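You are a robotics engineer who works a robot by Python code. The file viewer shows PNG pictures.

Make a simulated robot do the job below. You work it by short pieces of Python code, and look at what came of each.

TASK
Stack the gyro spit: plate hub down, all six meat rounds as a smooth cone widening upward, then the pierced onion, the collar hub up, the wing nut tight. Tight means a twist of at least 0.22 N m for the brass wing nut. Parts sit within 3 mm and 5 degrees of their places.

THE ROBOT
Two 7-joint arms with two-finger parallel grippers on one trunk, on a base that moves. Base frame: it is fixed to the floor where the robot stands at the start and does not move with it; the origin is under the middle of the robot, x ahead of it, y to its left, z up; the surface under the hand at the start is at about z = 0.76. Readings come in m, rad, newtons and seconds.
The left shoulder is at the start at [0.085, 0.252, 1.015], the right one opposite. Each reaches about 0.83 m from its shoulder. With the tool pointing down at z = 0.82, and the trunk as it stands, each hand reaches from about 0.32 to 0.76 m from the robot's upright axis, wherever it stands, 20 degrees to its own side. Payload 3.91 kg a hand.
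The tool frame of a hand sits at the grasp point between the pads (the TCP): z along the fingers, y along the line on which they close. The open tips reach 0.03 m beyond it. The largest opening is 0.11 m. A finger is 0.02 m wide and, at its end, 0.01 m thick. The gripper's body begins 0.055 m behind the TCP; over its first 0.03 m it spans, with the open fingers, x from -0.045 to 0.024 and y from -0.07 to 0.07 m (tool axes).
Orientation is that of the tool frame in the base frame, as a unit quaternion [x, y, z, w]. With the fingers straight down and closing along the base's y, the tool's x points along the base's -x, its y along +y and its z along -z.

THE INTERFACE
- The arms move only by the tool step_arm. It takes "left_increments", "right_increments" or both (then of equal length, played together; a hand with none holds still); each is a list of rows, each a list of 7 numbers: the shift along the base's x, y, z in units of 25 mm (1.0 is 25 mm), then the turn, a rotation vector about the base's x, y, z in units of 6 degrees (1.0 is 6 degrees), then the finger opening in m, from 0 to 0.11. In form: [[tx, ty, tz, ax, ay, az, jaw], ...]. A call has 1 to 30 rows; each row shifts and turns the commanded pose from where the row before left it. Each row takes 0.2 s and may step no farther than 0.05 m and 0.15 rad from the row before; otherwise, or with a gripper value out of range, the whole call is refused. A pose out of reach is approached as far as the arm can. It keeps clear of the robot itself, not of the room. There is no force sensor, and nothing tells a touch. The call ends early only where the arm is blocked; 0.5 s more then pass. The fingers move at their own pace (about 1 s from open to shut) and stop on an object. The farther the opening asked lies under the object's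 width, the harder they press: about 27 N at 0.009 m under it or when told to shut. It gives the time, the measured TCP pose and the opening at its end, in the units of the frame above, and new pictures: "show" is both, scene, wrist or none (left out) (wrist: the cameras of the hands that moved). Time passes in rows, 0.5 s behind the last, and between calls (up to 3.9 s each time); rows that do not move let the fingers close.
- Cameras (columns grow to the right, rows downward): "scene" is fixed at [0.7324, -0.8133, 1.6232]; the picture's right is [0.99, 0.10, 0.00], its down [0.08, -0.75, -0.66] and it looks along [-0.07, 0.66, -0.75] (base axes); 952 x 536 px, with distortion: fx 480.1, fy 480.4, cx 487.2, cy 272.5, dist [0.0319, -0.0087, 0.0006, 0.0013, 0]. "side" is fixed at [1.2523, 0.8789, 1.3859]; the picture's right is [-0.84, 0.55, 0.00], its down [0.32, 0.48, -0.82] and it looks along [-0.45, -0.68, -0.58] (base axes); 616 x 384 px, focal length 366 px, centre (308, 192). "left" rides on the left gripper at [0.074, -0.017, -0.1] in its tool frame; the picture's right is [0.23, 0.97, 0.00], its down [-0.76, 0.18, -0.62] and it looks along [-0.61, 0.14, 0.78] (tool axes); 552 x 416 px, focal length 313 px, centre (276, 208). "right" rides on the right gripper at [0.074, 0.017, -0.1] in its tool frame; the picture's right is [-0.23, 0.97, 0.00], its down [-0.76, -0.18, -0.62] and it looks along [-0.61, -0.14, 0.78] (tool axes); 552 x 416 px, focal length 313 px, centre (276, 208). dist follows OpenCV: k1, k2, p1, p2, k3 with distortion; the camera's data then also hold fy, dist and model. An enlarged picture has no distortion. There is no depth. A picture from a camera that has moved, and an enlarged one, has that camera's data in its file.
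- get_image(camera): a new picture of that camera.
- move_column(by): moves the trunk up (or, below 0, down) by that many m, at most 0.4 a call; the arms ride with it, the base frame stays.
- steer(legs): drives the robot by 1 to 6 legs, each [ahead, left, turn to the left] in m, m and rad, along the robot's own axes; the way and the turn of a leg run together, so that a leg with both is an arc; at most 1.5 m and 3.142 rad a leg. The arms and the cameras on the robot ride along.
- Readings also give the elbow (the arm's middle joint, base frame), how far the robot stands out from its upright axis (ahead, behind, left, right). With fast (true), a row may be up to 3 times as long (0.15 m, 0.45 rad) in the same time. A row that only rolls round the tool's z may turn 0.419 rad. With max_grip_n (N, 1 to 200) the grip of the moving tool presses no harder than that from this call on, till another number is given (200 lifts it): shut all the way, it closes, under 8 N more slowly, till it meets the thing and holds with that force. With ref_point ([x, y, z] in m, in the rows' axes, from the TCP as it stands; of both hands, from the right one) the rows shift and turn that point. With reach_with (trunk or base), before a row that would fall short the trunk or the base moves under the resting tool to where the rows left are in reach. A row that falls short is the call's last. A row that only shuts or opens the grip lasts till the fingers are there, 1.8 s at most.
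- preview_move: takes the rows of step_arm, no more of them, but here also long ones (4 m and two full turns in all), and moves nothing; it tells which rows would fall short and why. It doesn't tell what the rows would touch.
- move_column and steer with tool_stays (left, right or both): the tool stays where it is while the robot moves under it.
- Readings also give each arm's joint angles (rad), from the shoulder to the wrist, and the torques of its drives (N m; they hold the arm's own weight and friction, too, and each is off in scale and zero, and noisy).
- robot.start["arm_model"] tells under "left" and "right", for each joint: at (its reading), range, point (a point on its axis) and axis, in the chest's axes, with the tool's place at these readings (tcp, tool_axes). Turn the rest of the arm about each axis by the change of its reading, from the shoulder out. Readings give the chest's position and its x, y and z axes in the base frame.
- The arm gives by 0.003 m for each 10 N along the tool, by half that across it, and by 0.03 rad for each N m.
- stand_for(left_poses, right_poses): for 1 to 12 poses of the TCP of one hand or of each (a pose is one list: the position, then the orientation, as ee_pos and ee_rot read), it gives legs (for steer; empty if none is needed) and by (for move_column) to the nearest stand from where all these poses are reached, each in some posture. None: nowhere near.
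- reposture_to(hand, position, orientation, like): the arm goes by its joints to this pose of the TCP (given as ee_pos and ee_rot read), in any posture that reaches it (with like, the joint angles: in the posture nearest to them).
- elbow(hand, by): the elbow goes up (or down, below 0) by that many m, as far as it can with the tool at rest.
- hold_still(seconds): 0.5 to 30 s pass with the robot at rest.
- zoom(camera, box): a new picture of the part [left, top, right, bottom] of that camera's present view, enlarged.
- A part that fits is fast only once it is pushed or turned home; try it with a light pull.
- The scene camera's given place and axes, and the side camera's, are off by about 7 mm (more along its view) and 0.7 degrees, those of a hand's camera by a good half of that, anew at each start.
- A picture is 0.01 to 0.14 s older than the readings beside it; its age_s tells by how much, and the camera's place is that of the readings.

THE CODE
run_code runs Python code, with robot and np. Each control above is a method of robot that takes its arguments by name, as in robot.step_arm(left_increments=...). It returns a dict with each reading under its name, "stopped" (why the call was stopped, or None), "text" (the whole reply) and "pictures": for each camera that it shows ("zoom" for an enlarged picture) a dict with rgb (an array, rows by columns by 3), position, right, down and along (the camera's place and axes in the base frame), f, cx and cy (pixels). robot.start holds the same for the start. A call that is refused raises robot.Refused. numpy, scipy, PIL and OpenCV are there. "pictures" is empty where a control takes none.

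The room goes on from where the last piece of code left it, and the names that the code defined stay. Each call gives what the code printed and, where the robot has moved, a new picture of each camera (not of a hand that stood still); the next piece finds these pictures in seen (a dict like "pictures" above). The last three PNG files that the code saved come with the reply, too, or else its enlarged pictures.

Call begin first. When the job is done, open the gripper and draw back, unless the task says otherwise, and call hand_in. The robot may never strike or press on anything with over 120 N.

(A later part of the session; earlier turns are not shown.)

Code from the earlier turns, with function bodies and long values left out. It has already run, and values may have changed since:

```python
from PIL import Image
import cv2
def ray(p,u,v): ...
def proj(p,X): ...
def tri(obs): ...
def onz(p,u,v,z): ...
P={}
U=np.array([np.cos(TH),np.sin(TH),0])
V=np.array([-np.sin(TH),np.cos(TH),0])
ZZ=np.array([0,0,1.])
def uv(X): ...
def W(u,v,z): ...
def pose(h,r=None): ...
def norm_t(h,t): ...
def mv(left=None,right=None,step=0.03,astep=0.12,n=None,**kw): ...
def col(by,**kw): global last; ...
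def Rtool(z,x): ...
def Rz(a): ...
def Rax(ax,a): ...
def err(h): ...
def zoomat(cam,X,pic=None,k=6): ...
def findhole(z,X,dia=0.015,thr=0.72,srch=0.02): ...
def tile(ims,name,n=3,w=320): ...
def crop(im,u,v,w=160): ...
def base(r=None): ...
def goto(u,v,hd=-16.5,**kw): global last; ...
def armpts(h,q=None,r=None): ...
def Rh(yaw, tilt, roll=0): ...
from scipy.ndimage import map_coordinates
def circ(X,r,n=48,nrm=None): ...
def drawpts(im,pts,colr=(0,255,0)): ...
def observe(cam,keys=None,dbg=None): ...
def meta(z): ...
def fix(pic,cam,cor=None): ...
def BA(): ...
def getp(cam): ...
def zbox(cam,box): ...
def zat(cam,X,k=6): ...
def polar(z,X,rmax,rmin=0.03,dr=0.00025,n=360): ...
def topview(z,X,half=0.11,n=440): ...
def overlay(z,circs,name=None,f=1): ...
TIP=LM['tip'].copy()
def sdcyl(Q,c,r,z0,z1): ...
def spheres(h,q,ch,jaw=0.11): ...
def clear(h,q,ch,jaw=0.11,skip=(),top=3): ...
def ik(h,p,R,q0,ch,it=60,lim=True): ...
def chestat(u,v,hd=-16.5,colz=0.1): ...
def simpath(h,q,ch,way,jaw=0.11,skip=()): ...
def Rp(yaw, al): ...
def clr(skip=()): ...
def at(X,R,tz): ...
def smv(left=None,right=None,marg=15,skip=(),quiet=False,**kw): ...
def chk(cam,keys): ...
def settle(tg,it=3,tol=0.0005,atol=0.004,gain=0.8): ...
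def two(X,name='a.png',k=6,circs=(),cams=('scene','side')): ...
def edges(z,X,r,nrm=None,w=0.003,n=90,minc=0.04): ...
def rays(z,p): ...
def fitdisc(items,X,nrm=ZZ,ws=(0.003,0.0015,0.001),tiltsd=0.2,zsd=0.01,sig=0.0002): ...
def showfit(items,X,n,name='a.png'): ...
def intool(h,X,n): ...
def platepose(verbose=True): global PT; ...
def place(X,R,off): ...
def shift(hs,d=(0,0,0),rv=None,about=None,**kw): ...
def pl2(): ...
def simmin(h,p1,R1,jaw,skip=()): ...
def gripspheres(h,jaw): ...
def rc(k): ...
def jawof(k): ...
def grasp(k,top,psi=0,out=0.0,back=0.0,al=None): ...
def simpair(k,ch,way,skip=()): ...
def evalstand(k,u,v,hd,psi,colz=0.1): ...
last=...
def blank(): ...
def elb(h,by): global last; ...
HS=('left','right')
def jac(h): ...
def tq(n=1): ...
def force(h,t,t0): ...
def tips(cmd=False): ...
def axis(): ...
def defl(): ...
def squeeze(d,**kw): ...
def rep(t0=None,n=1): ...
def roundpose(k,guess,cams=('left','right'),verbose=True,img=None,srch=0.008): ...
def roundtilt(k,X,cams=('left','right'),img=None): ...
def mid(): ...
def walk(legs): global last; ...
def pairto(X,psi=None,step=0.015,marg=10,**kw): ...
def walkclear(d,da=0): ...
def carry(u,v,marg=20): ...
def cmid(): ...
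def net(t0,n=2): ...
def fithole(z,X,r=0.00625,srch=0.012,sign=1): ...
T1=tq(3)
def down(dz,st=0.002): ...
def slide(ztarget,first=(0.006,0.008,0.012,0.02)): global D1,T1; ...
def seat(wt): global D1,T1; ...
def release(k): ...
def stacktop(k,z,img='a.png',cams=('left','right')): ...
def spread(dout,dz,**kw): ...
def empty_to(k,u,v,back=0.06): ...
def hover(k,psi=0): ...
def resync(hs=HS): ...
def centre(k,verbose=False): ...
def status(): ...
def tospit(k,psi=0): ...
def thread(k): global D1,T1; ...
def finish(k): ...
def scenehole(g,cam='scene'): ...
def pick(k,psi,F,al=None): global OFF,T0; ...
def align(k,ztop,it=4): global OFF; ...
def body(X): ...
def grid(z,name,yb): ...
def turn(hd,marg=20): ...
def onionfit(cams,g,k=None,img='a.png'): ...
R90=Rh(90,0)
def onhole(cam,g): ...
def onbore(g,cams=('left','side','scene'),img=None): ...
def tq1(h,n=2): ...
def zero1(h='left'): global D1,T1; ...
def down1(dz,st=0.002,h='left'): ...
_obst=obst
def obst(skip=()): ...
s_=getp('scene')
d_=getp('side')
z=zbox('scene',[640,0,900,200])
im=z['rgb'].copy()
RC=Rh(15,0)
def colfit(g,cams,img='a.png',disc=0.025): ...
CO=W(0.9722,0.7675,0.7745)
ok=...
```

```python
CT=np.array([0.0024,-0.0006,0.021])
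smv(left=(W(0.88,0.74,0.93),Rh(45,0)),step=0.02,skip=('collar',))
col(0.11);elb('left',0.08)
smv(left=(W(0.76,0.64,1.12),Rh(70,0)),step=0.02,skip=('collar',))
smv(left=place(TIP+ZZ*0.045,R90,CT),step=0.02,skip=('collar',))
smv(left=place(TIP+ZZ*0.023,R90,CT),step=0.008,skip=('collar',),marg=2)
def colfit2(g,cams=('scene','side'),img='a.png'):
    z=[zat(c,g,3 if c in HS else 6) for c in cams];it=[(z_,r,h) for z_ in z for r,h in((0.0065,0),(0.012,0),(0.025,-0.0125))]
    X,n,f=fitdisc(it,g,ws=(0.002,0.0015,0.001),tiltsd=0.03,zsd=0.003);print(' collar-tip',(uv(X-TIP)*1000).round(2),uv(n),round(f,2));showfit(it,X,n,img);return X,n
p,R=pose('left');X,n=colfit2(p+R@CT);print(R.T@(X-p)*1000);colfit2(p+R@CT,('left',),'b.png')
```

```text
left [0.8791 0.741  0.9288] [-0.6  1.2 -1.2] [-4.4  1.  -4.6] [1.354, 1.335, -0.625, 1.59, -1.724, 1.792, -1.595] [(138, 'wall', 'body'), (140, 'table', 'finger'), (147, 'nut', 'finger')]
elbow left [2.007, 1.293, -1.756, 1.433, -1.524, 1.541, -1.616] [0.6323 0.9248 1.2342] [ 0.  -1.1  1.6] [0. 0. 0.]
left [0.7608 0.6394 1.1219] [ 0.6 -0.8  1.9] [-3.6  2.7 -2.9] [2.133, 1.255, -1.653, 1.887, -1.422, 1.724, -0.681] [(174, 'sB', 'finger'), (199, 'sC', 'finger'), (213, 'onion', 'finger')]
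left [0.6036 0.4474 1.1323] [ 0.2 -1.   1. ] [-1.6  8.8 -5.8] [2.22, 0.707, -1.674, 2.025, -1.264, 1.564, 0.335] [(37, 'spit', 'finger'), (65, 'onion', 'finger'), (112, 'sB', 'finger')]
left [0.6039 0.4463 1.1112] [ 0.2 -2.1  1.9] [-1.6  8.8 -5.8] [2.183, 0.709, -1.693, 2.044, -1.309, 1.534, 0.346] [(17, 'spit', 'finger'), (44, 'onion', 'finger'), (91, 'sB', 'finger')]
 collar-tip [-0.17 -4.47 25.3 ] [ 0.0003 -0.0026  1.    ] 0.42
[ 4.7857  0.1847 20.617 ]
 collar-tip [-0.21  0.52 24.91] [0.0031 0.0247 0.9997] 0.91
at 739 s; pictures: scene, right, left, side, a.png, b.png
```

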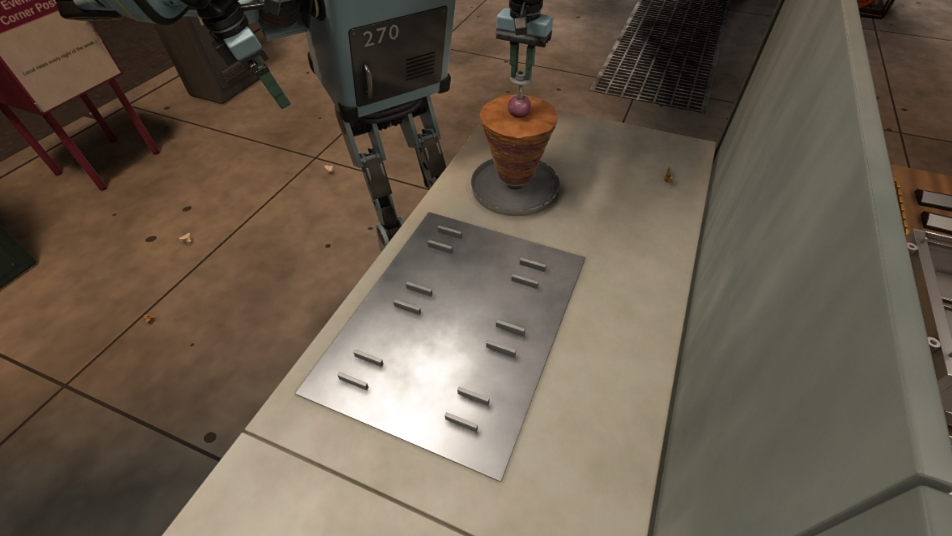

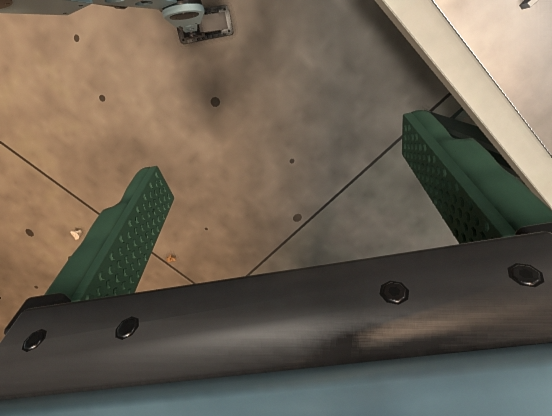

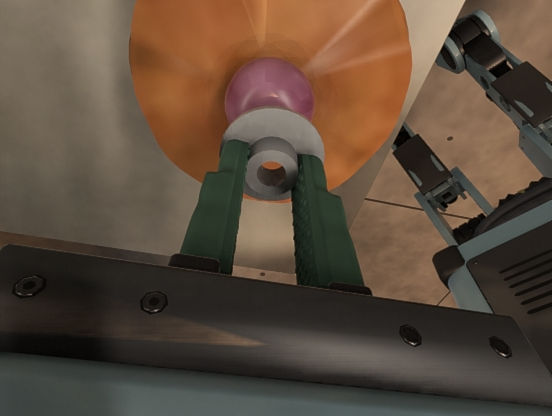

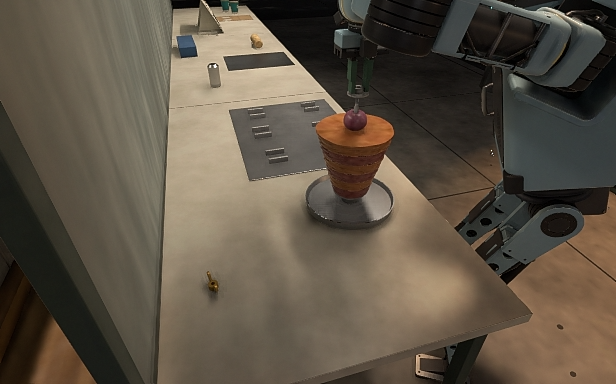

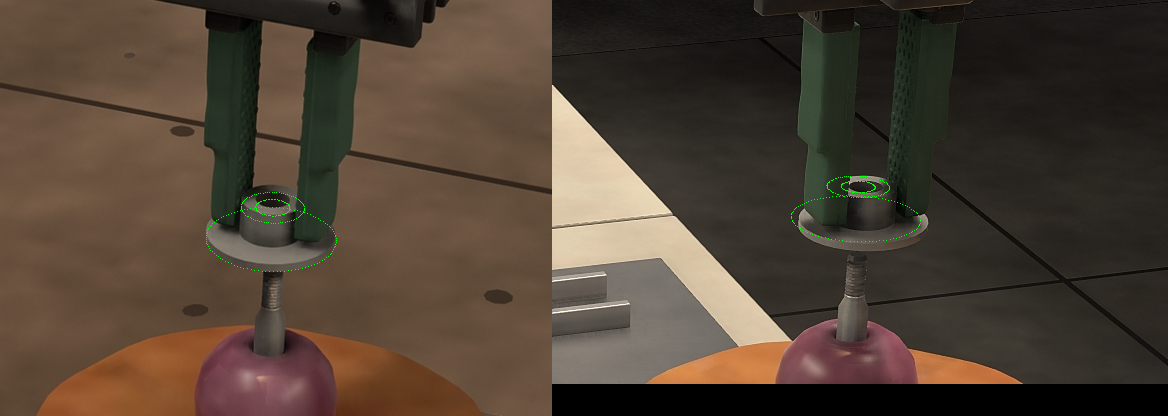

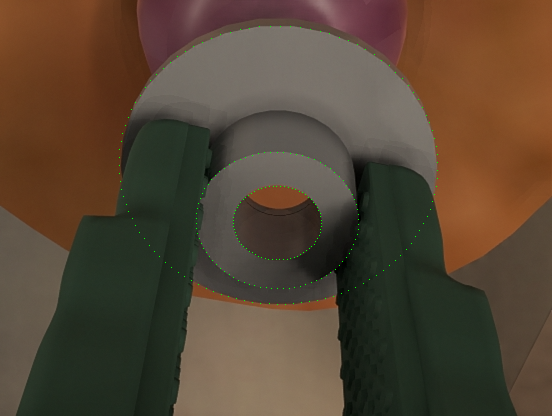

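```python
def fitgrid(items,g,rng=0.004,st=0.0005,n=ZZ):
    pre={}
    for z,r,h in items:
        if id(z) not in pre:
            im=np.log(cv2.GaussianBlur(z['rgb'].astype(np.float32),(0,0),1.0)+12)
            pre[id(z)]=(cv2.Sobel(im,cv2.CV_32F,1,0).mean(2)/8,cv2.Sobel(im,cv2.CV_32F,0,1).mean(2)/8)
    def score(D):
        tot=0
        for z,r,h in items:
            c=g+n*h;m=int(30+r*2500);E=proj(z,circ(c,r,m,n));T=np.roll(E,-1,0)-np.roll(E,1,0);N=np.c_[T[:,1],-T[:,0]];N/=np.linalg.norm(N,axis=1)[:,None]
            p=E[None]+(np.atleast_2d(proj(z,c+D))-proj(z,c))[:,None]-0.5;gx,gy=pre[id(z)]
            s=np.abs(map_coordinates(gx,[p[...,1],p[...,0]],order=1)*N[:,0]+map_coordinates(gy,[p[...,1],p[...,0]],order=1)*N[:,1])
            tot=tot+np.tanh(s/0.06).sum(1)
        return tot
    d=np.zeros(3)
    for rr,ss in((rng,st),(st,st/5)):
        a=np.arange(-rr,rr+1e-9,ss);D=d+np.array(np.meshgrid(a,a,a)).reshape(3,-1).T;d=D[np.argmax(score(D))]
    return g+d
def colfit2(g,cams=('scene','side'),img='a.png'):
    z=[zat(c,g,3 if c in HS else 6) for c in cams];it=[(z_,r,h) for z_ in z for r,h in((0.0065,0),(0.012,0),(0.025,-0.012),(0.025,-0.015))]
    X=fitgrid(it,g);print(' collar-tip',(uv(X-TIP)*1000).round(2));showfit(it,X,ZZ,img);return X
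p,R=pose('left');X=colfit2(p+R@CT);print(R.T@(X-p)*1000)
```

```text
collar-tip [-1.6  -0.56 25.9 ]
[ 0.8863  1.6432 20.0117]
at 739 s; pictures: a.png
```

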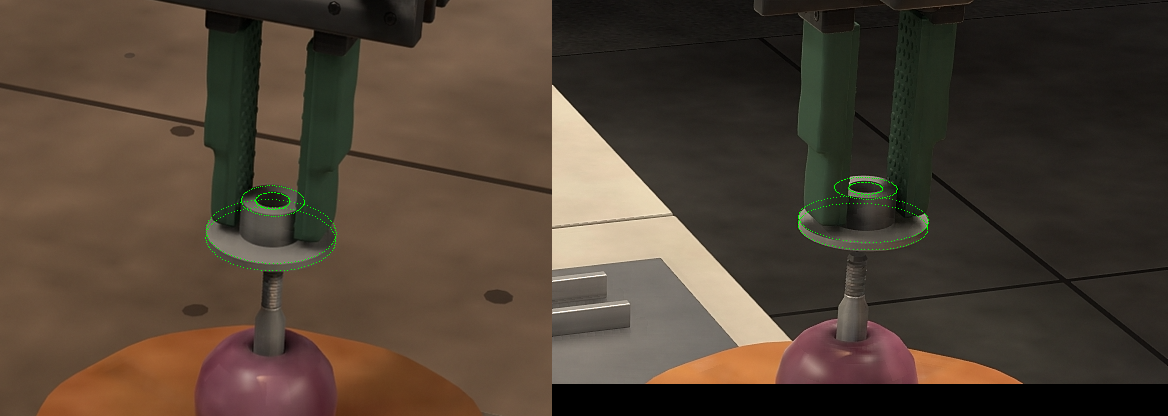

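```python
shift(['left'],W(0.0014,0.0006,-0.005));p,R=pose('left');X=colfit2(p+R@CT+W(-0.001,-0.001,0))
if np.linalg.norm((X-TIP)[:2])<0.0018:
    zero1()
    for dz in(0.006,0.004,0.008,0.006,0.004,0.003,0.002,0.002,0.002,0.002,0.002,0.002):
        F,dd=down1(dz)
        if F[2]<-2: print('resting');break
    p,R=pose('left');X=colfit2(p+R@CT+W(-0.001,-0.001,0))
```

```text
collar-tip [ 0.1  -0.13 19.7 ]
z 1.0989 xy [0.6 1.9] F [-0.1  0.5  0.7] dev [-0.8  0.2 -0.5] gap 0.0224
z 1.0965 xy [0.9 2.3] F [-0.   0.5  0.9] dev [-0.5  0.6  1.1] gap 0.0224
z 1.0884 xy [-1.1  2.8] F [-0.4  0.1  0. ] dev [-2.5  1.1  1. ] gap 0.0224
z 1.0817 xy [-1.1  3.1] F [-0.4  0.3 -0.1] dev [-2.5  1.4  0.3] gap 0.0224
z 1.0773 xy [0.2 2.1] F [-1.3  0.2  0.5] dev [-1.2  0.4 -0.1] gap 0.0216
z 1.0744 xy [-0.3  0.9] F [-0.8  0.3  0.2] dev [-1.6 -0.8  0. ] gap 0.0216
z 1.0720 xy [0.1 1.9] F [-0.8  0.6 -0. ] dev [-1.3  0.2 -0.4] gap 0.0216
z 1.0723 xy [-0.2  2.9] F [-3.3  1.1 -1.2] dev [-1.6  1.2  1.9] gap 0.0216
z 1.0702 xy [0.2 1.8] F [-3.1  1.5 -1. ] dev [-1.2  0.1  1.8] gap 0.0216
z 1.0684 xy [-0.1  1.7] F [-2.9 -0.5 -5. ] dev [-1.5 -0.   2. ] gap 0.0216
resting
 collar-tip [ -0.68  -1.34 -16.78]
at 750 s; pictures: scene, left, side, a.png
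```

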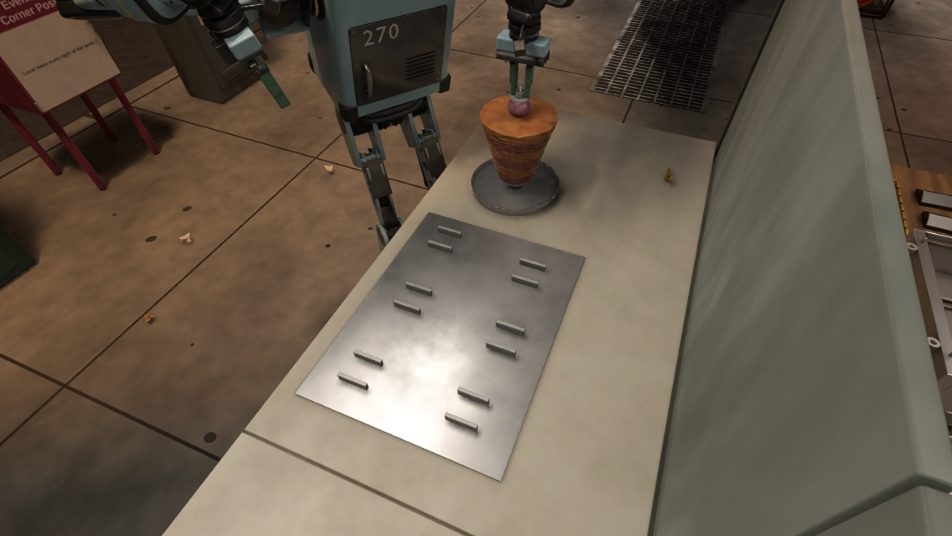

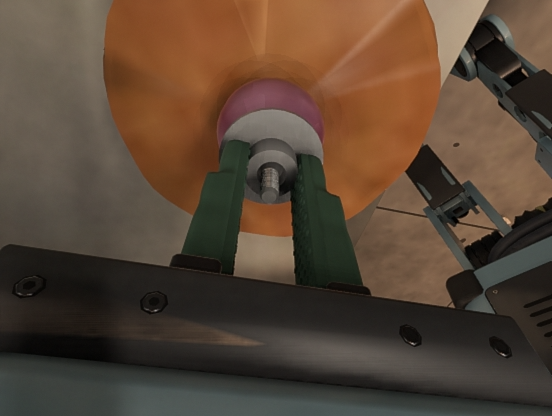

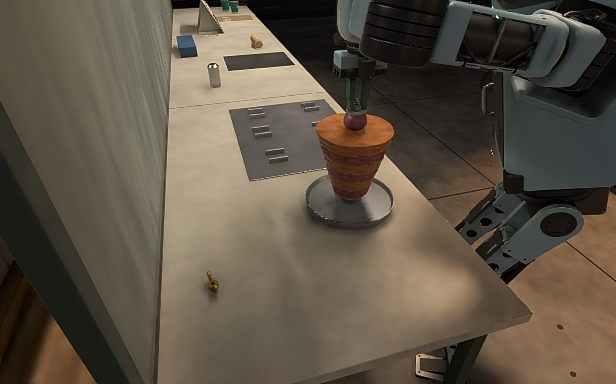

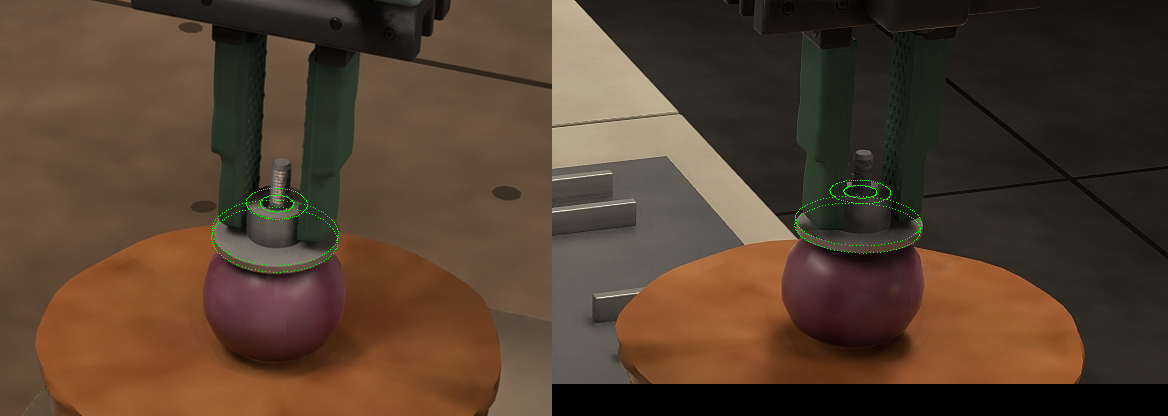

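```python
shift(['left'],ZZ*0.001);mv(left=(None,None,0.05),n=2);shift(['left'],ZZ*0.06,step=0.015)
X=colfit2(TIP-ZZ*0.0168,img='b.png')
CO=np.r_[TIP[:2],0.5]
def obst(skip=()):
    o=_obst(('onion',));o['onion']=(TIP,0.029,0.988,1.036);o['nut']=(P['nut'],0.035,0.75,0.79)
    return {k:v for k,v in o.items() if k not in skip}
smv(left=(W(0.80,0.62,1.10),Rh(60,0)),step=0.025)
smv(left=(W(0.90,0.64,1.0),Rh(30,0)),step=0.025)
col(-0.11);resync(('left',))
smv(left=(P['nut']+ZZ*0.095,Rh(10,0)),step=0.02)
zl=zat('left',P['nut'],2.5);zs_=zat('side',P['nut']);zc=zat('scene',P['nut'])
Image.fromarray(cv2.resize(zl['rgb'],None,fx=2,fy=2,interpolation=cv2.INTER_CUBIC)).save('a.png')
two(P['nut'],'c.png')
```

```text
collar-tip [ -0.5    0.27 -17.6 ]
left [0.7993 0.6204 1.1027] [-0.5  0.5  2.7] [-3.3  3.  -3. ] [2.094, 1.162, -1.691, 1.723, -1.454, 1.663, -0.934] [(171, 'sB', 'finger'), (194, 'sC', 'finger'), (213, 'spit', 'cam')]
left [0.8974 0.6406 1.0006] [-2.3  1.3  0.6] [3.3 6.4 2.9] [1.908, 1.031, -1.766, 1.272, -1.496, 1.447, -1.78] [(125, 'wall', 'body'), (137, 'wall', 'wrist'), (185, 'nut', 'finger')]
left [0.9941 0.64   0.8672] [-1.  -1.6  1.6] [-5.9  2.3  3.3] [1.848, 0.855, -1.196, 0.817, -1.813, 1.6, -2.431] [(41, 'wall', 'wrist'), (42, 'wall', 'palm'), (46, 'nut', 'finger')]
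at 764 s; pictures: scene, right, left, side, b.png, a.png, c.png
```

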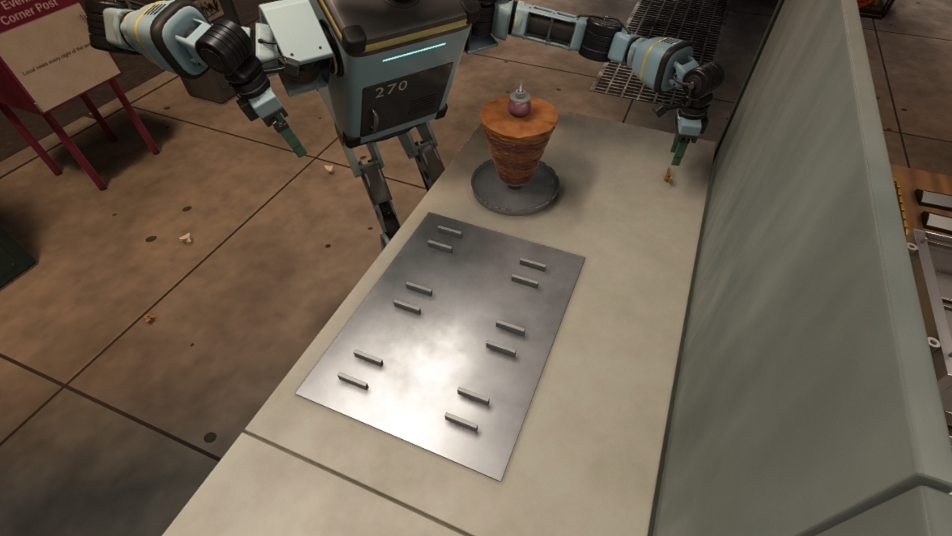

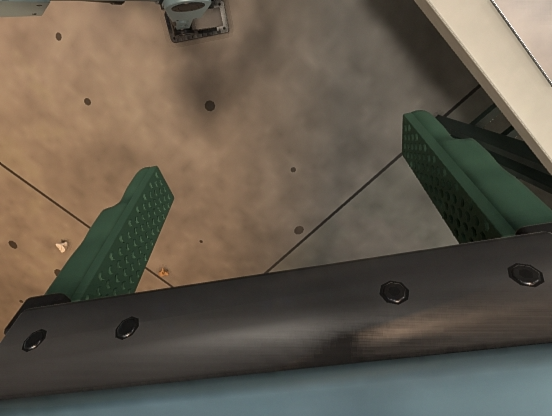

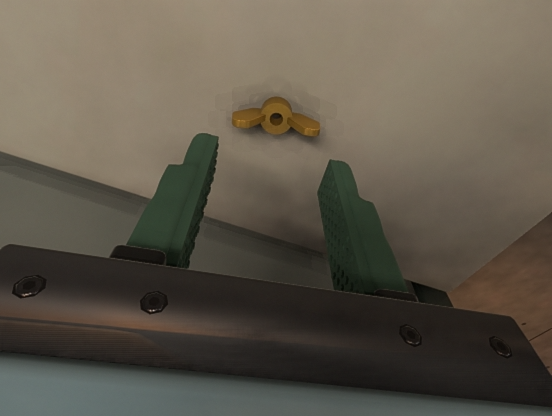

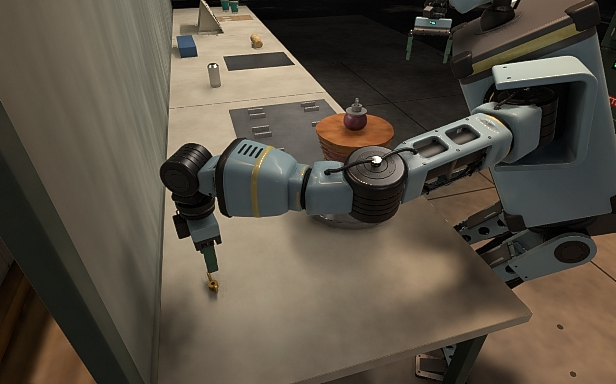

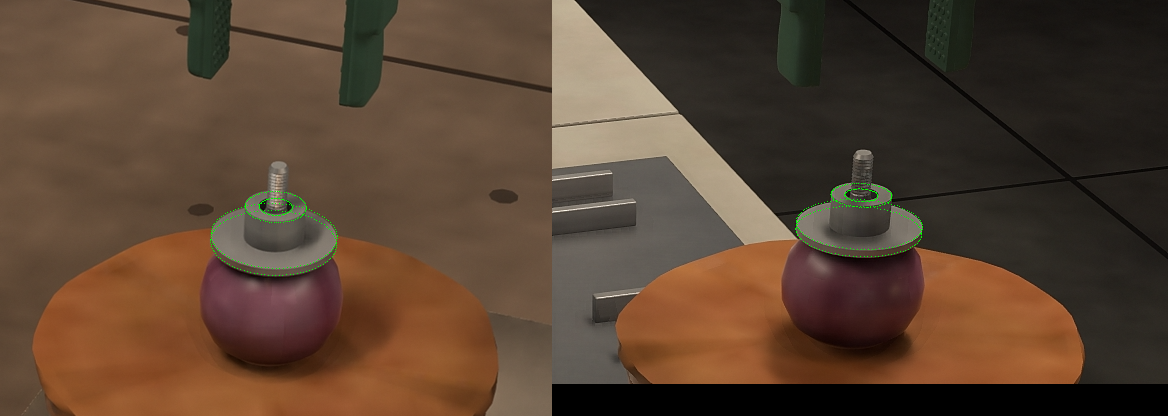

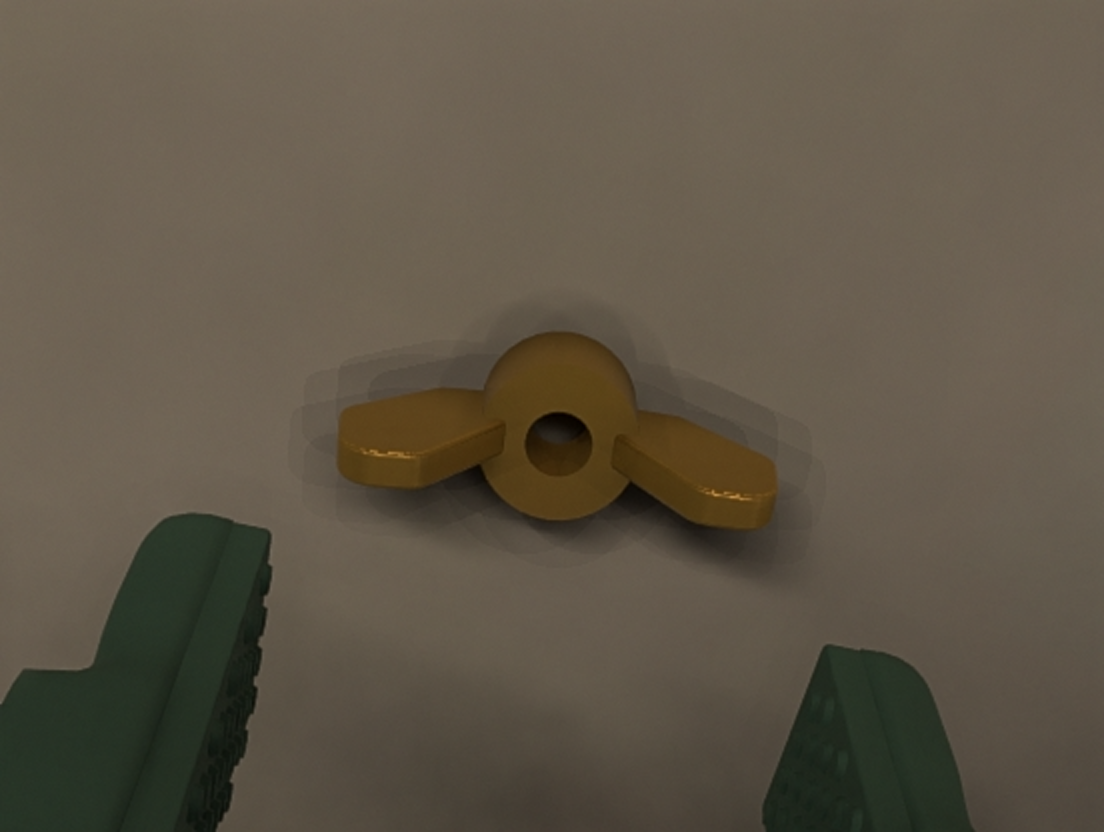

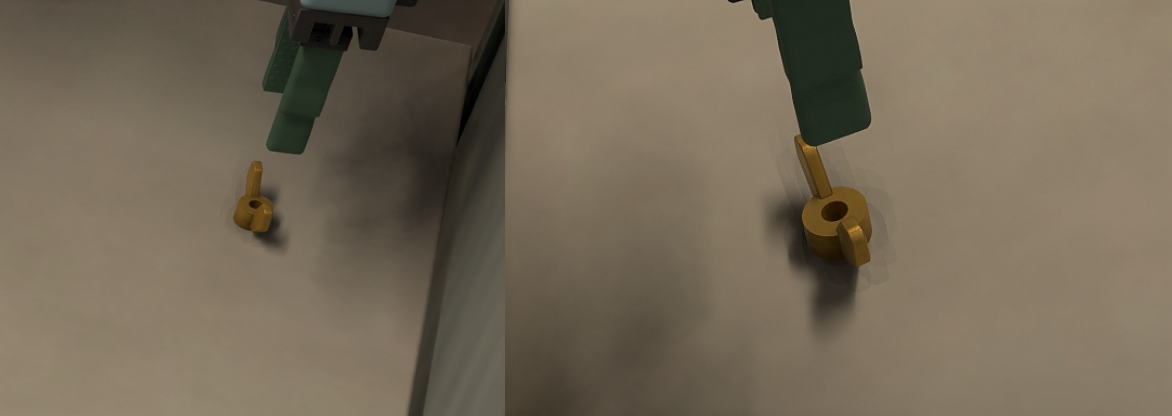

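```python
it=[(z_,r,h) for z_ in(zl,zs_) for r,h in((0.0043,0),(0.010,0))]
for z_ in(zl,zs_,zc):
    b_=fithole(z_,P['nut'],r=0.0043,srch=0.004);b2=fithole(z_,P['nut'],r=0.010,srch=0.004);print(b_['uv'],b_['k'],b_['frac'],b2['uv'],b2['k'],b2['frac'],uv(onz(z_,*b_['uv'],0.771)))
NC=onz(zl,558.5/2,443.5/2,0.772);print(uv(NC))
for zt in(0.782,0.786,0.79):
    a_=onz(zl,380/2,470/2,zt);b_=onz(zl,733/2,511/2,zt);print(zt,uv((a_+b_)/2-NC)*1000,np.linalg.norm(a_-b_),np.degrees(np.arctan2(-(a_-b_)@U,(a_-b_)@V)),np.degrees(np.arctan2(-(b_-a_)@U,(b_-a_)@V)))
a_=onz(zl,380/2,470/2,0.786);b_=onz(zl,733/2,511/2,0.786);wd=(b_-a_)/np.linalg.norm(b_-a_);wn=np.cross(wd,ZZ)
if (zl['position']-NC)@wn<0: wn=-wn
def onpl(u,v,off):
    o,d=ray(zl,u/2,v/2);t=((NC+wn*off-o)@wn)/(d@wn);Q=o+t*d-NC;return round(Q@wd*1000,1),round(Q[2]*1000,1)
print([onpl(*p,0.0025) for p in[(483,392),(445,388),(348,406),(339,418),(340,440),(365,452),(420,455),(502,420)]])
print([onpl(*p,0.0025) for p in[(637,410),(675,415),(768,456),(777,470),(776,487),(755,497),(700,490),(617,435)]])
print('hub bottom',onpl(560,331,0.010))
```

```text
[279.3056 221.9074] 0.9967379948284287 1.0 [279.3328 201.4739] 0.9323890758232052 0.8541666666666666 [0.9974 0.6439 0.771 ]
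[304.2954 195.1355] 0.960836839521096 1.0 [303.6174 195.1671] 1.0566743354198933 0.9375 [0.9955 0.6419 0.771 ]
[478.9124 263.0747] 0.8293746040512293 1.0 [480.7068 264.3266] 1.0548441529233648 0.875 [0.9941 0.6456 0.771 ]
[0.997  0.6437 0.772 ]
0.782 [ 1.7938  0.705  10.    ] 0.04401356659581919 -163.97122366771077 16.02877633228924
0.786 [ 0.1397  0.0061 14.    ] 0.04304474329718203 -163.97122366771075 16.028776332289247
0.79 [-1.5144 -0.6929 18.    ] 0.042075919998544875 -163.97122366771075 16.028776332289258
[(np.float64(-10.2), np.float64(-7.9)), (np.float64(-15.2), np.float64(-7.7)), (np.float64(-26.7), np.float64(2.1)), (np.float64(-27.4), np.float64(6.2)), (np.float64(-26.6), np.float64(12.8)), (np.float64(-23.3), np.float64(15.4)), (np.float64(-16.9), np.float64(14.4)), (np.float64(-7.5), np.float64(0.7))]
[(np.float64(10.1), np.float64(-8.0)), (np.float64(15.1), np.float64(-7.9)), (np.float64(26.5), np.float64(2.1)), (np.float64(27.3), np.float64(6.3)), (np.float64(26.5), np.float64(11.5)), (np.float64(23.6), np.float64(15.2)), (np.float64(16.9), np.float64(15.0)), (np.float64(7.2), np.float64(1.2))]
hub bottom (np.float64(-1.0), np.float64(-12.6))
at 764 s; pictures: none, as the robot has not moved
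```

```python
RN=Rh(16,0);NC=W(0.9965,0.6432,0.7718)
def nutfit(g,cams,img='a.png',rng=0.003,k=4):
    z=[zat(c,g,k if c in HS else 6) for c in cams];it=[(z_,r,h) for z_ in z for r,h in((0.0043,0),(0.010,0),(0.010,-0.0125))]
    X=fitgrid(it,g,rng);showfit(it,X,ZZ,img);return X
def nuthole(g):
    z=zat('left',g,4);b=fithole(z,g,r=0.0043,srch=0.005);X=onz(z,*b['uv'],g[2]);p,R=pose('left')
    print(' nut',uv(X),'tool',(R.T@(X-p)*1000).round(1),'k %.3f frac %.2f'%(b['k'],b['frac']));return X,b
ok=True;Xs=[]
for dz in(0.075,0.055,0.04):
    smv(left=(NC+ZZ*dz,RN,0.075),step=0.008,skip=('nut',),marg=4,quiet=True);X,b_=nuthole(NC);Xs.append(X)
    if np.linalg.norm(X-NC)>0.004 or b_['frac']<0.85: ok=False;break
if ok:
    NC=np.mean(Xs,0)
    smv(left=(NC+ZZ*0.0235,RN,0.075),step=0.004,skip=('nut',),marg=3);X,b_=nuthole(NC)
two(NC,'a.png')
```

```text
nut [0.9967 0.6437 0.7718] tool [-2.4  2.  75.5] k 1.004 frac 1.00
 nut [0.9969 0.6423 0.7718] tool [-0.5 -0.8 55.1] k 1.008 frac 1.00
 nut [0.9977 0.6433 0.7718] tool [-1.9  0.8 39.2] k 1.007 frac 1.00
left [0.998  0.6423 0.7945] [ 0.6 -1.1 -0.8] [-2.   2.   2.7] [1.749, 0.784, -1.199, 0.67, -1.813, 1.461, -2.4] [(7, 'table', 'finger'), (35, 'wall', 'body'), (37, 'wall', 'wrist')]
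 nut [0.9969 0.6425 0.7718] tool [ 0.9  0.6 22.7] k 1.015 frac 1.00
at 768 s; pictures: scene, left, side, a.png
```

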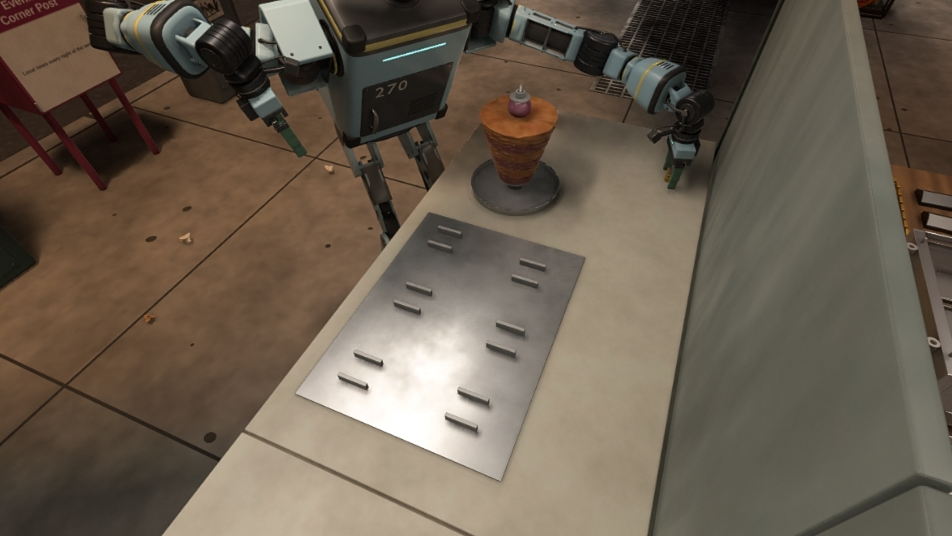

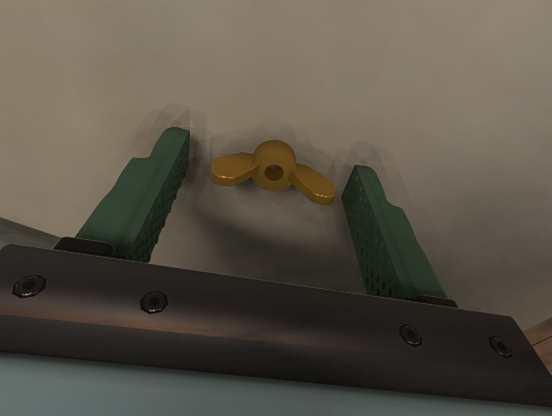

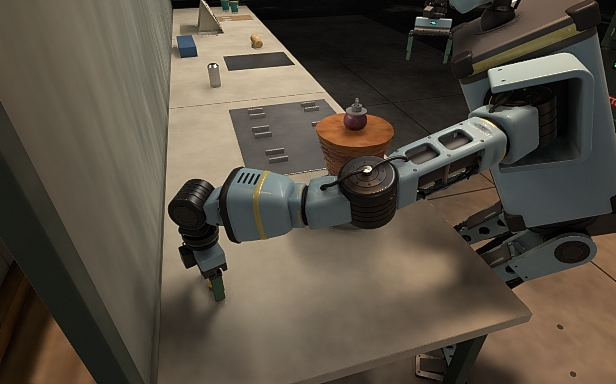

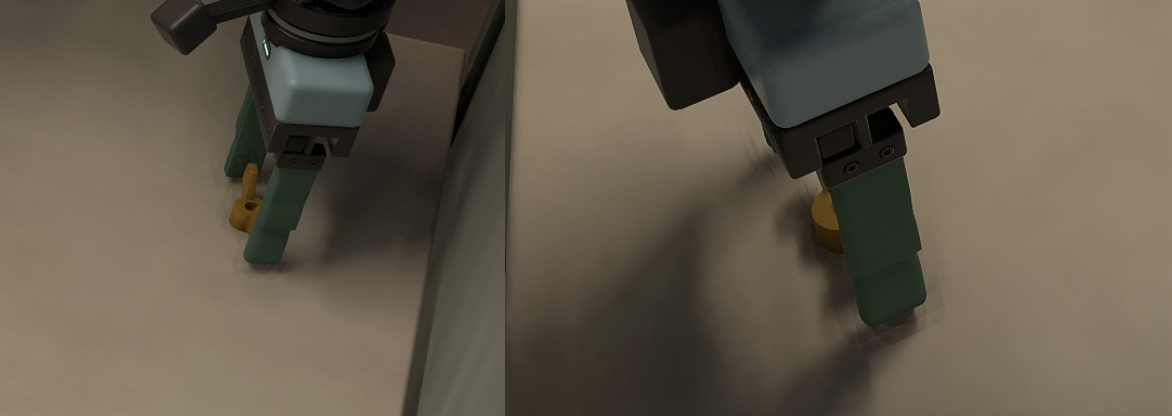

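```python
shift(['left'],W(-0.0007,0,0));nuthole(NC)
mv(left=(None,None,0.062));mv(left=(None,None,0.0),max_grip_n=20);mv(left=(None,),n=4);print(last['left_finger_gap'])
X,b_=nuthole(NC);p,R=pose('left');NT=R.T@(X-p);NR=R.T@ZZ
z0=robot.zoom(camera='left',box=[200,120,350,233])['pictures']['zoom']['rgb']
shift(['left'],ZZ*0.03,step=0.006);p,R=pose('left');nuthole(p+R@NT);print(last['left_finger_gap'])
z1=robot.zoom(camera='left',box=[200,120,350,233])['pictures']['zoom']['rgb']
Image.fromarray(np.hstack([z0,z1])).save('a.png')
```

```text
nut [0.9969 0.6427 0.7718] tool [-0.2  1.2 22.3] k 1.014 frac 1.00
0.055
 nut [0.9974 0.6413 0.7718] tool [-0.3 -0.3 22.3] k 1.019 frac 1.00
 nut [0.9976 0.6439 0.8015] tool [-1.5  0.9 22.3] k 1.013 frac 0.88
0.055
at 773 s; pictures: scene, left, side, a.png
```

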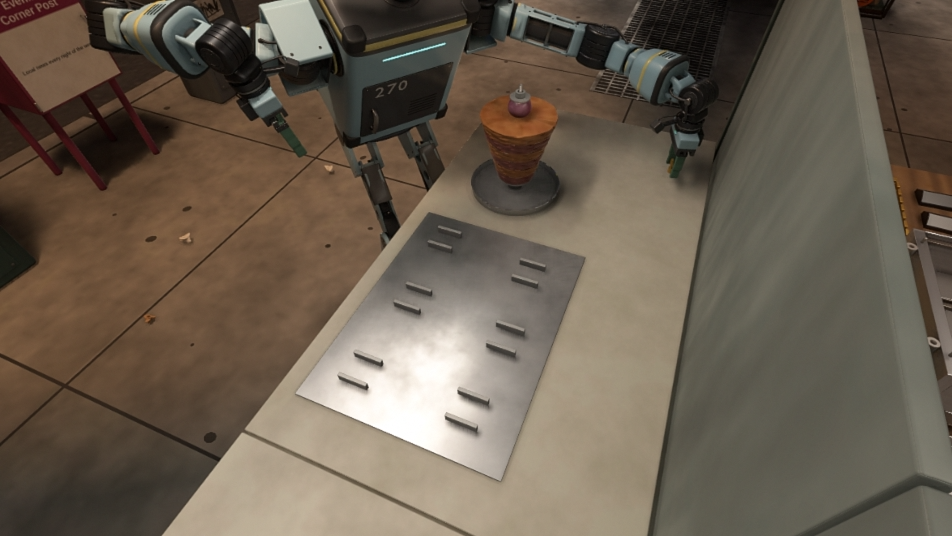

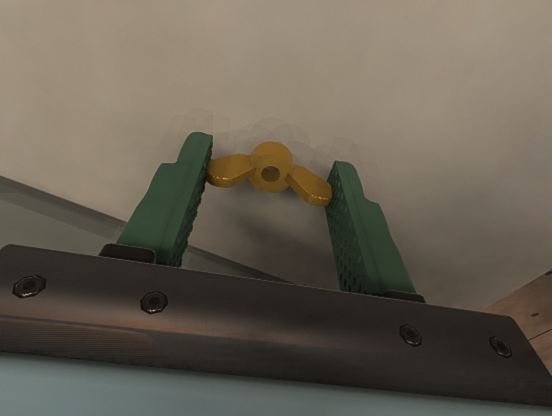

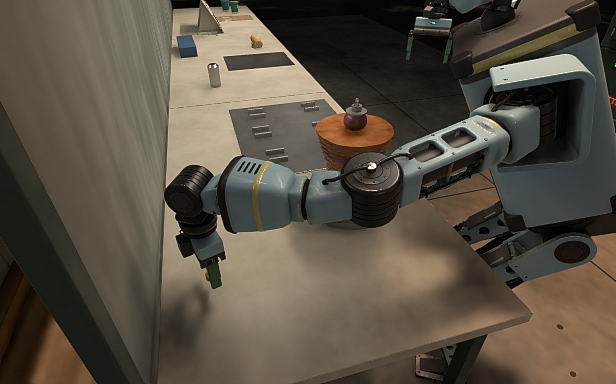

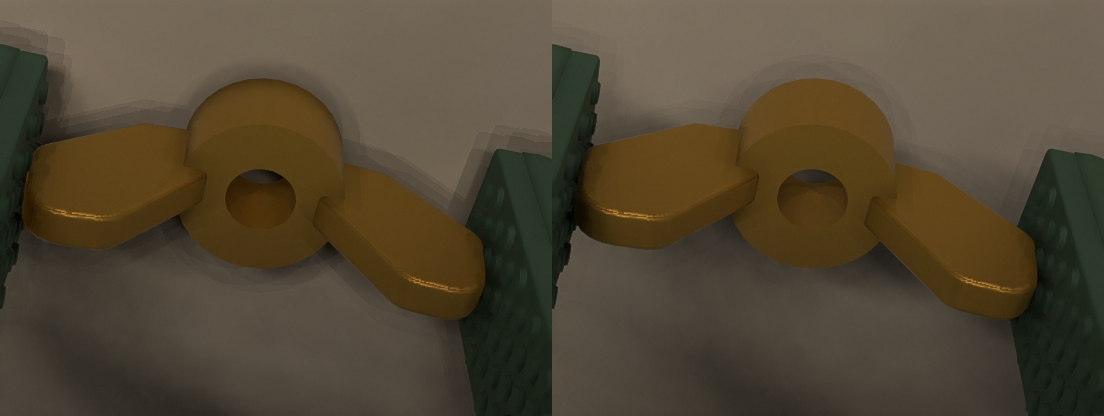

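```python
NT=np.array([-0.0007,0.0005,0.0223])
def obst(skip=()):
    o=_obst(('onion',));o['onion']=(TIP,0.029,0.988,1.036)
    return {k:v for k,v in o.items() if k not in skip}
smv(left=(W(0.90,0.66,0.93),Rh(35,0)),step=0.02)
col(0.11)
smv(left=(W(0.76,0.60,1.13),Rh(70,0)),step=0.02)
TIPR=TIP+W(0.0011,0.001,0)
smv(left=place(TIPR+ZZ*0.04,R90,NT),step=0.02);resync(('left',))
smv(left=place(TIPR+ZZ*0.019,R90,NT),step=0.006,marg=5)
def tipcheck():
    obs=[]
    for c in('scene','side'):
        z=zat(c,TIP);b=fithole(z,TIP,r=0.003,srch=0.002);obs.append((z,*b['uv']))
    X,e=tri(obs);print(' tip',(uv(X-TIP)*1000).round(2),e)
def nutnow(img='a.png'):
    p,R=pose('left');X=nutfit(p+R@NT-(TIPR-TIP),('scene','side'),img);print(' nut-tip',(uv(X-TIP)*1000).round(2),'tool',(R.T@(X+TIPR-TIP-p)*1000).round(1),'tilt mrad',(uv(R@NR)[:2]*1000).round(1));return X
X=nutnow();tipcheck()
```

```text
left [0.901  0.6607 0.9314] [1.1 0.4 1.4] [-5.6 -2.9  0.5] [1.796, 1.175, -1.103, 1.475, -1.702, 1.747, -1.663] [(119, 'wall', 'body'), (135, 'wall', 'wrist'), (143, 'table', 'finger')]
left [0.7585 0.6004 1.1316] [-1.3  0.8  1.6] [-2.7 -3.6  1.6] [1.794, 1.126, -1.192, 1.848, -1.508, 1.888, -0.586] [(154, 'sB', 'finger'), (182, 'onion', 'finger'), (182, 'sC', 'finger')]
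left [0.6025 0.4481 1.1321] [-2.1  2.6  4.5] [-10.4  -2.8   1.4] [1.958, 0.698, -1.375, 2.032, -1.388, 1.766, 0.393] [(42, 'spit', 'finger'), (64, 'onion', 'finger'), (110, 'sB', 'finger')]
left [0.6047 0.4459 1.1065] [-0.7 -0.1 -0.1] [ 2.4 -3.2  1.4] [1.909, 0.698, -1.398, 2.039, -1.438, 1.74, 0.387] [(23, 'spit', 'finger'), (38, 'onion', 'finger'), (85, 'sB', 'finger')]
 nut-tip [ 0.53  0.2  18.7 ] tool [-1.1 -0.6 22.5] tilt mrad [-0.4 -3.2]
 tip [-2.66  0.55  0.8 ] [2.7, 2.7]
at 786 s; pictures: scene, right, left, side, a.png
```

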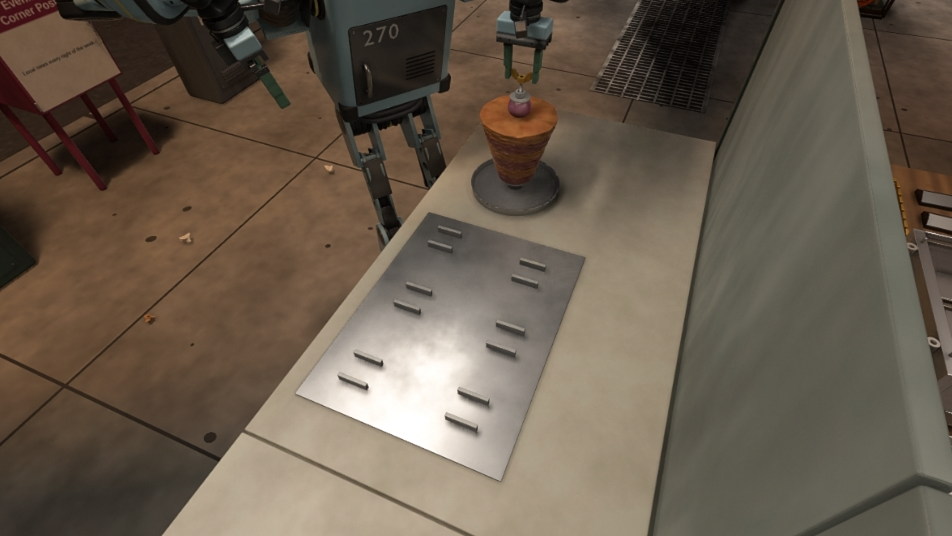

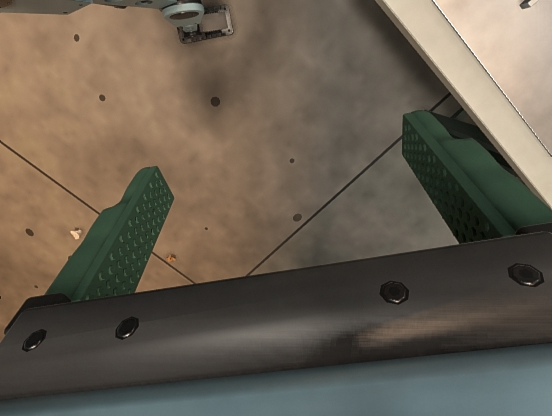

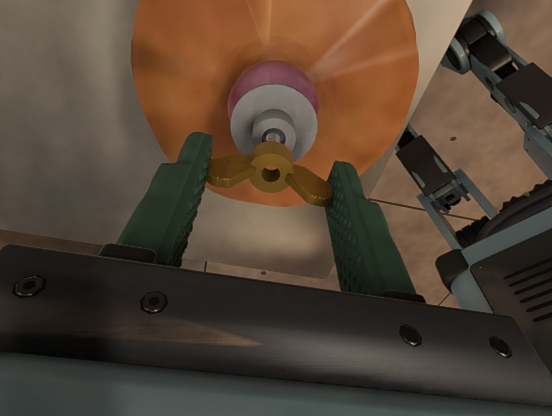

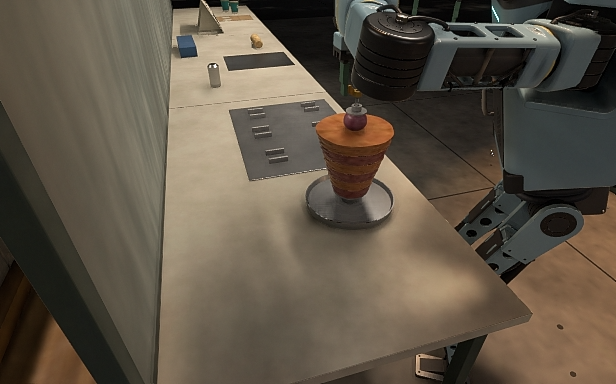

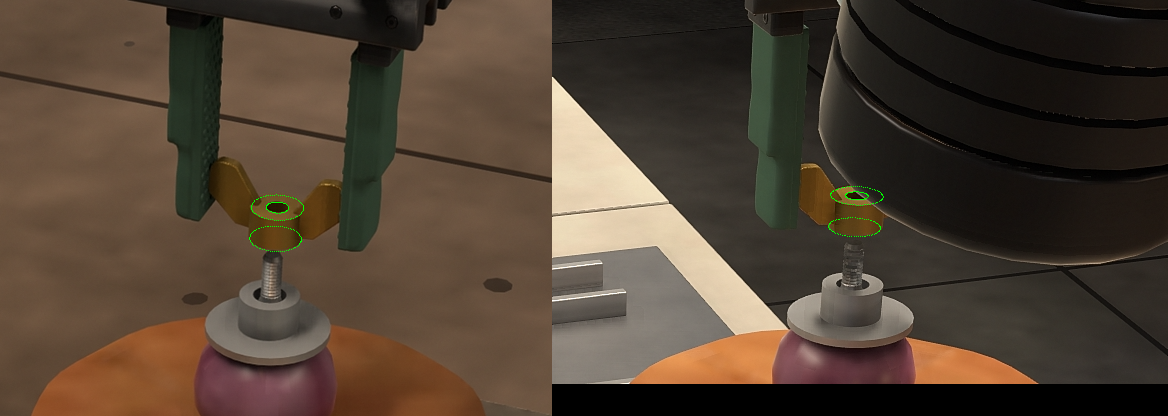

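```python
elb('left',0.05);resync(('left',))
def nutview(img='a.png'):
    p,R=pose('left');g=p+R@NT-(TIPR-TIP)
    z=[zat(c,g-ZZ*0.008) for c in('scene','side')];it=[(z_,r,h) for z_ in z for r,h in((0.0043,0),(0.010,0),(0.010,-0.0125))]
    X=fitgrid(it,g,0.003);ims=[]
    for z_ in z:
        im=overlay(z_,[],f=3)
        for c,r,cl in[(X,0.01,(0,255,0)),(X-ZZ*0.0125,0.01,(0,255,0)),(TIP-ZZ*0.002,0.004,(0,255,255)),(TIP-ZZ*0.014,0.004,(0,255,255))]: im=drawpts(im,proj(z_,circ(c,r,80))*3,cl)
        u,v=proj(z_,TIP+ZZ*0.003)*3;ims.append(crop(im,u,v,520))
    Image.fromarray(np.hstack(ims)).save(img)
    print(' nut-tip',(uv(X-TIP)*1000).round(2),'tool',(R.T@(X+TIPR-TIP-p)*1000).round(1));return X
X=nutview()
```

```text
elbow left [2.103, 0.707, -1.634, 2.037, -1.354, 1.578, 0.358] [0.6854 0.7424 1.2857] [-0.8 -0.1  0.1] [ 2.4 -3.2  1.4]
 nut-tip [ 0.92 -0.41 17.6 ] tool [-0.2 -0.6 22.4]
at 789 s; pictures: scene, side, a.png
```

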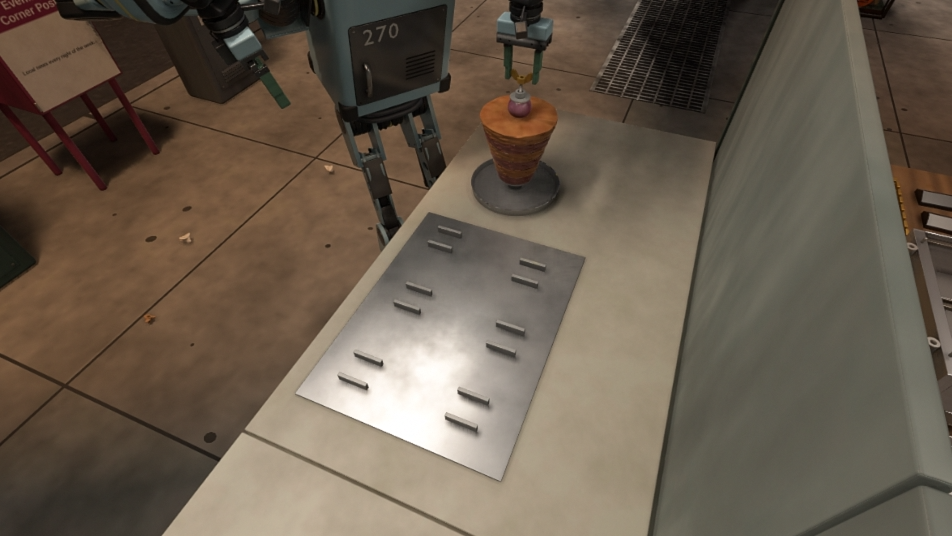

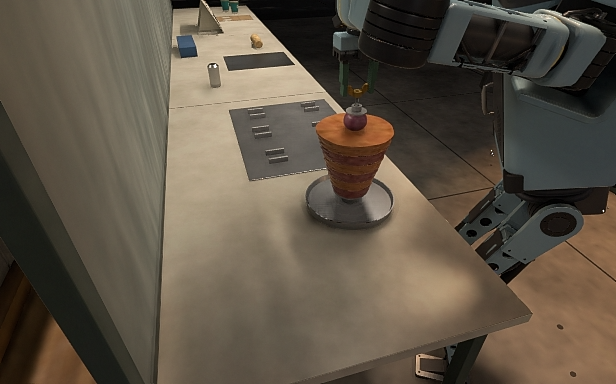

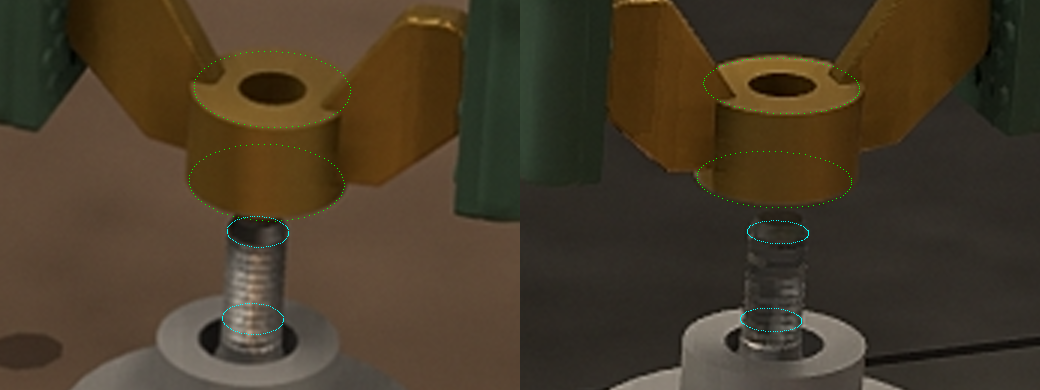

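```python
z2=robot.zoom(camera='left',box=[200,120,350,233])['pictures']['zoom'];z2f=fix(z2,'left')
e0=cv2.Canny(cv2.GaussianBlur(z0,(0,0),1),8,20);im=z2['rgb'].copy();im[e0>0]=(0,255,0)
p,R=pose('left');g=p+R@NT
it=[(z2f,0.0043,0),(z2f,0.010,0)];Xw=fitgrid(it,g,0.001,0.00025)
im2=overlay(z2f,[(Xw,0.01),(Xw,0.0043),(Xw-ZZ*0.0125,0.01),(Xw-ZZ*0.0125,0.0043)])
Image.fromarray(np.hstack([im,im2])).save('a.png')
z=zat('side',P['nut'])
ims=[]
for z_ in(zs_,zc):
    g=tri([(zs_,304.3,195.1),(zc,478.9,263.1)])[0];Xn=onz(z_,*((304.3,195.1) if z_ is zs_ else (478.9,263.1)),0.7718)
    im=overlay(z_,[(Xn,0.01),(Xn-ZZ*0.0125,0.01)],f=3);u,v=proj(z_,Xn)*3;ims.append(crop(im,u,v,520))
Image.fromarray(np.hstack(ims)).save('b.png')
```

```text
at 789 s; pictures: a.png, b.png
```

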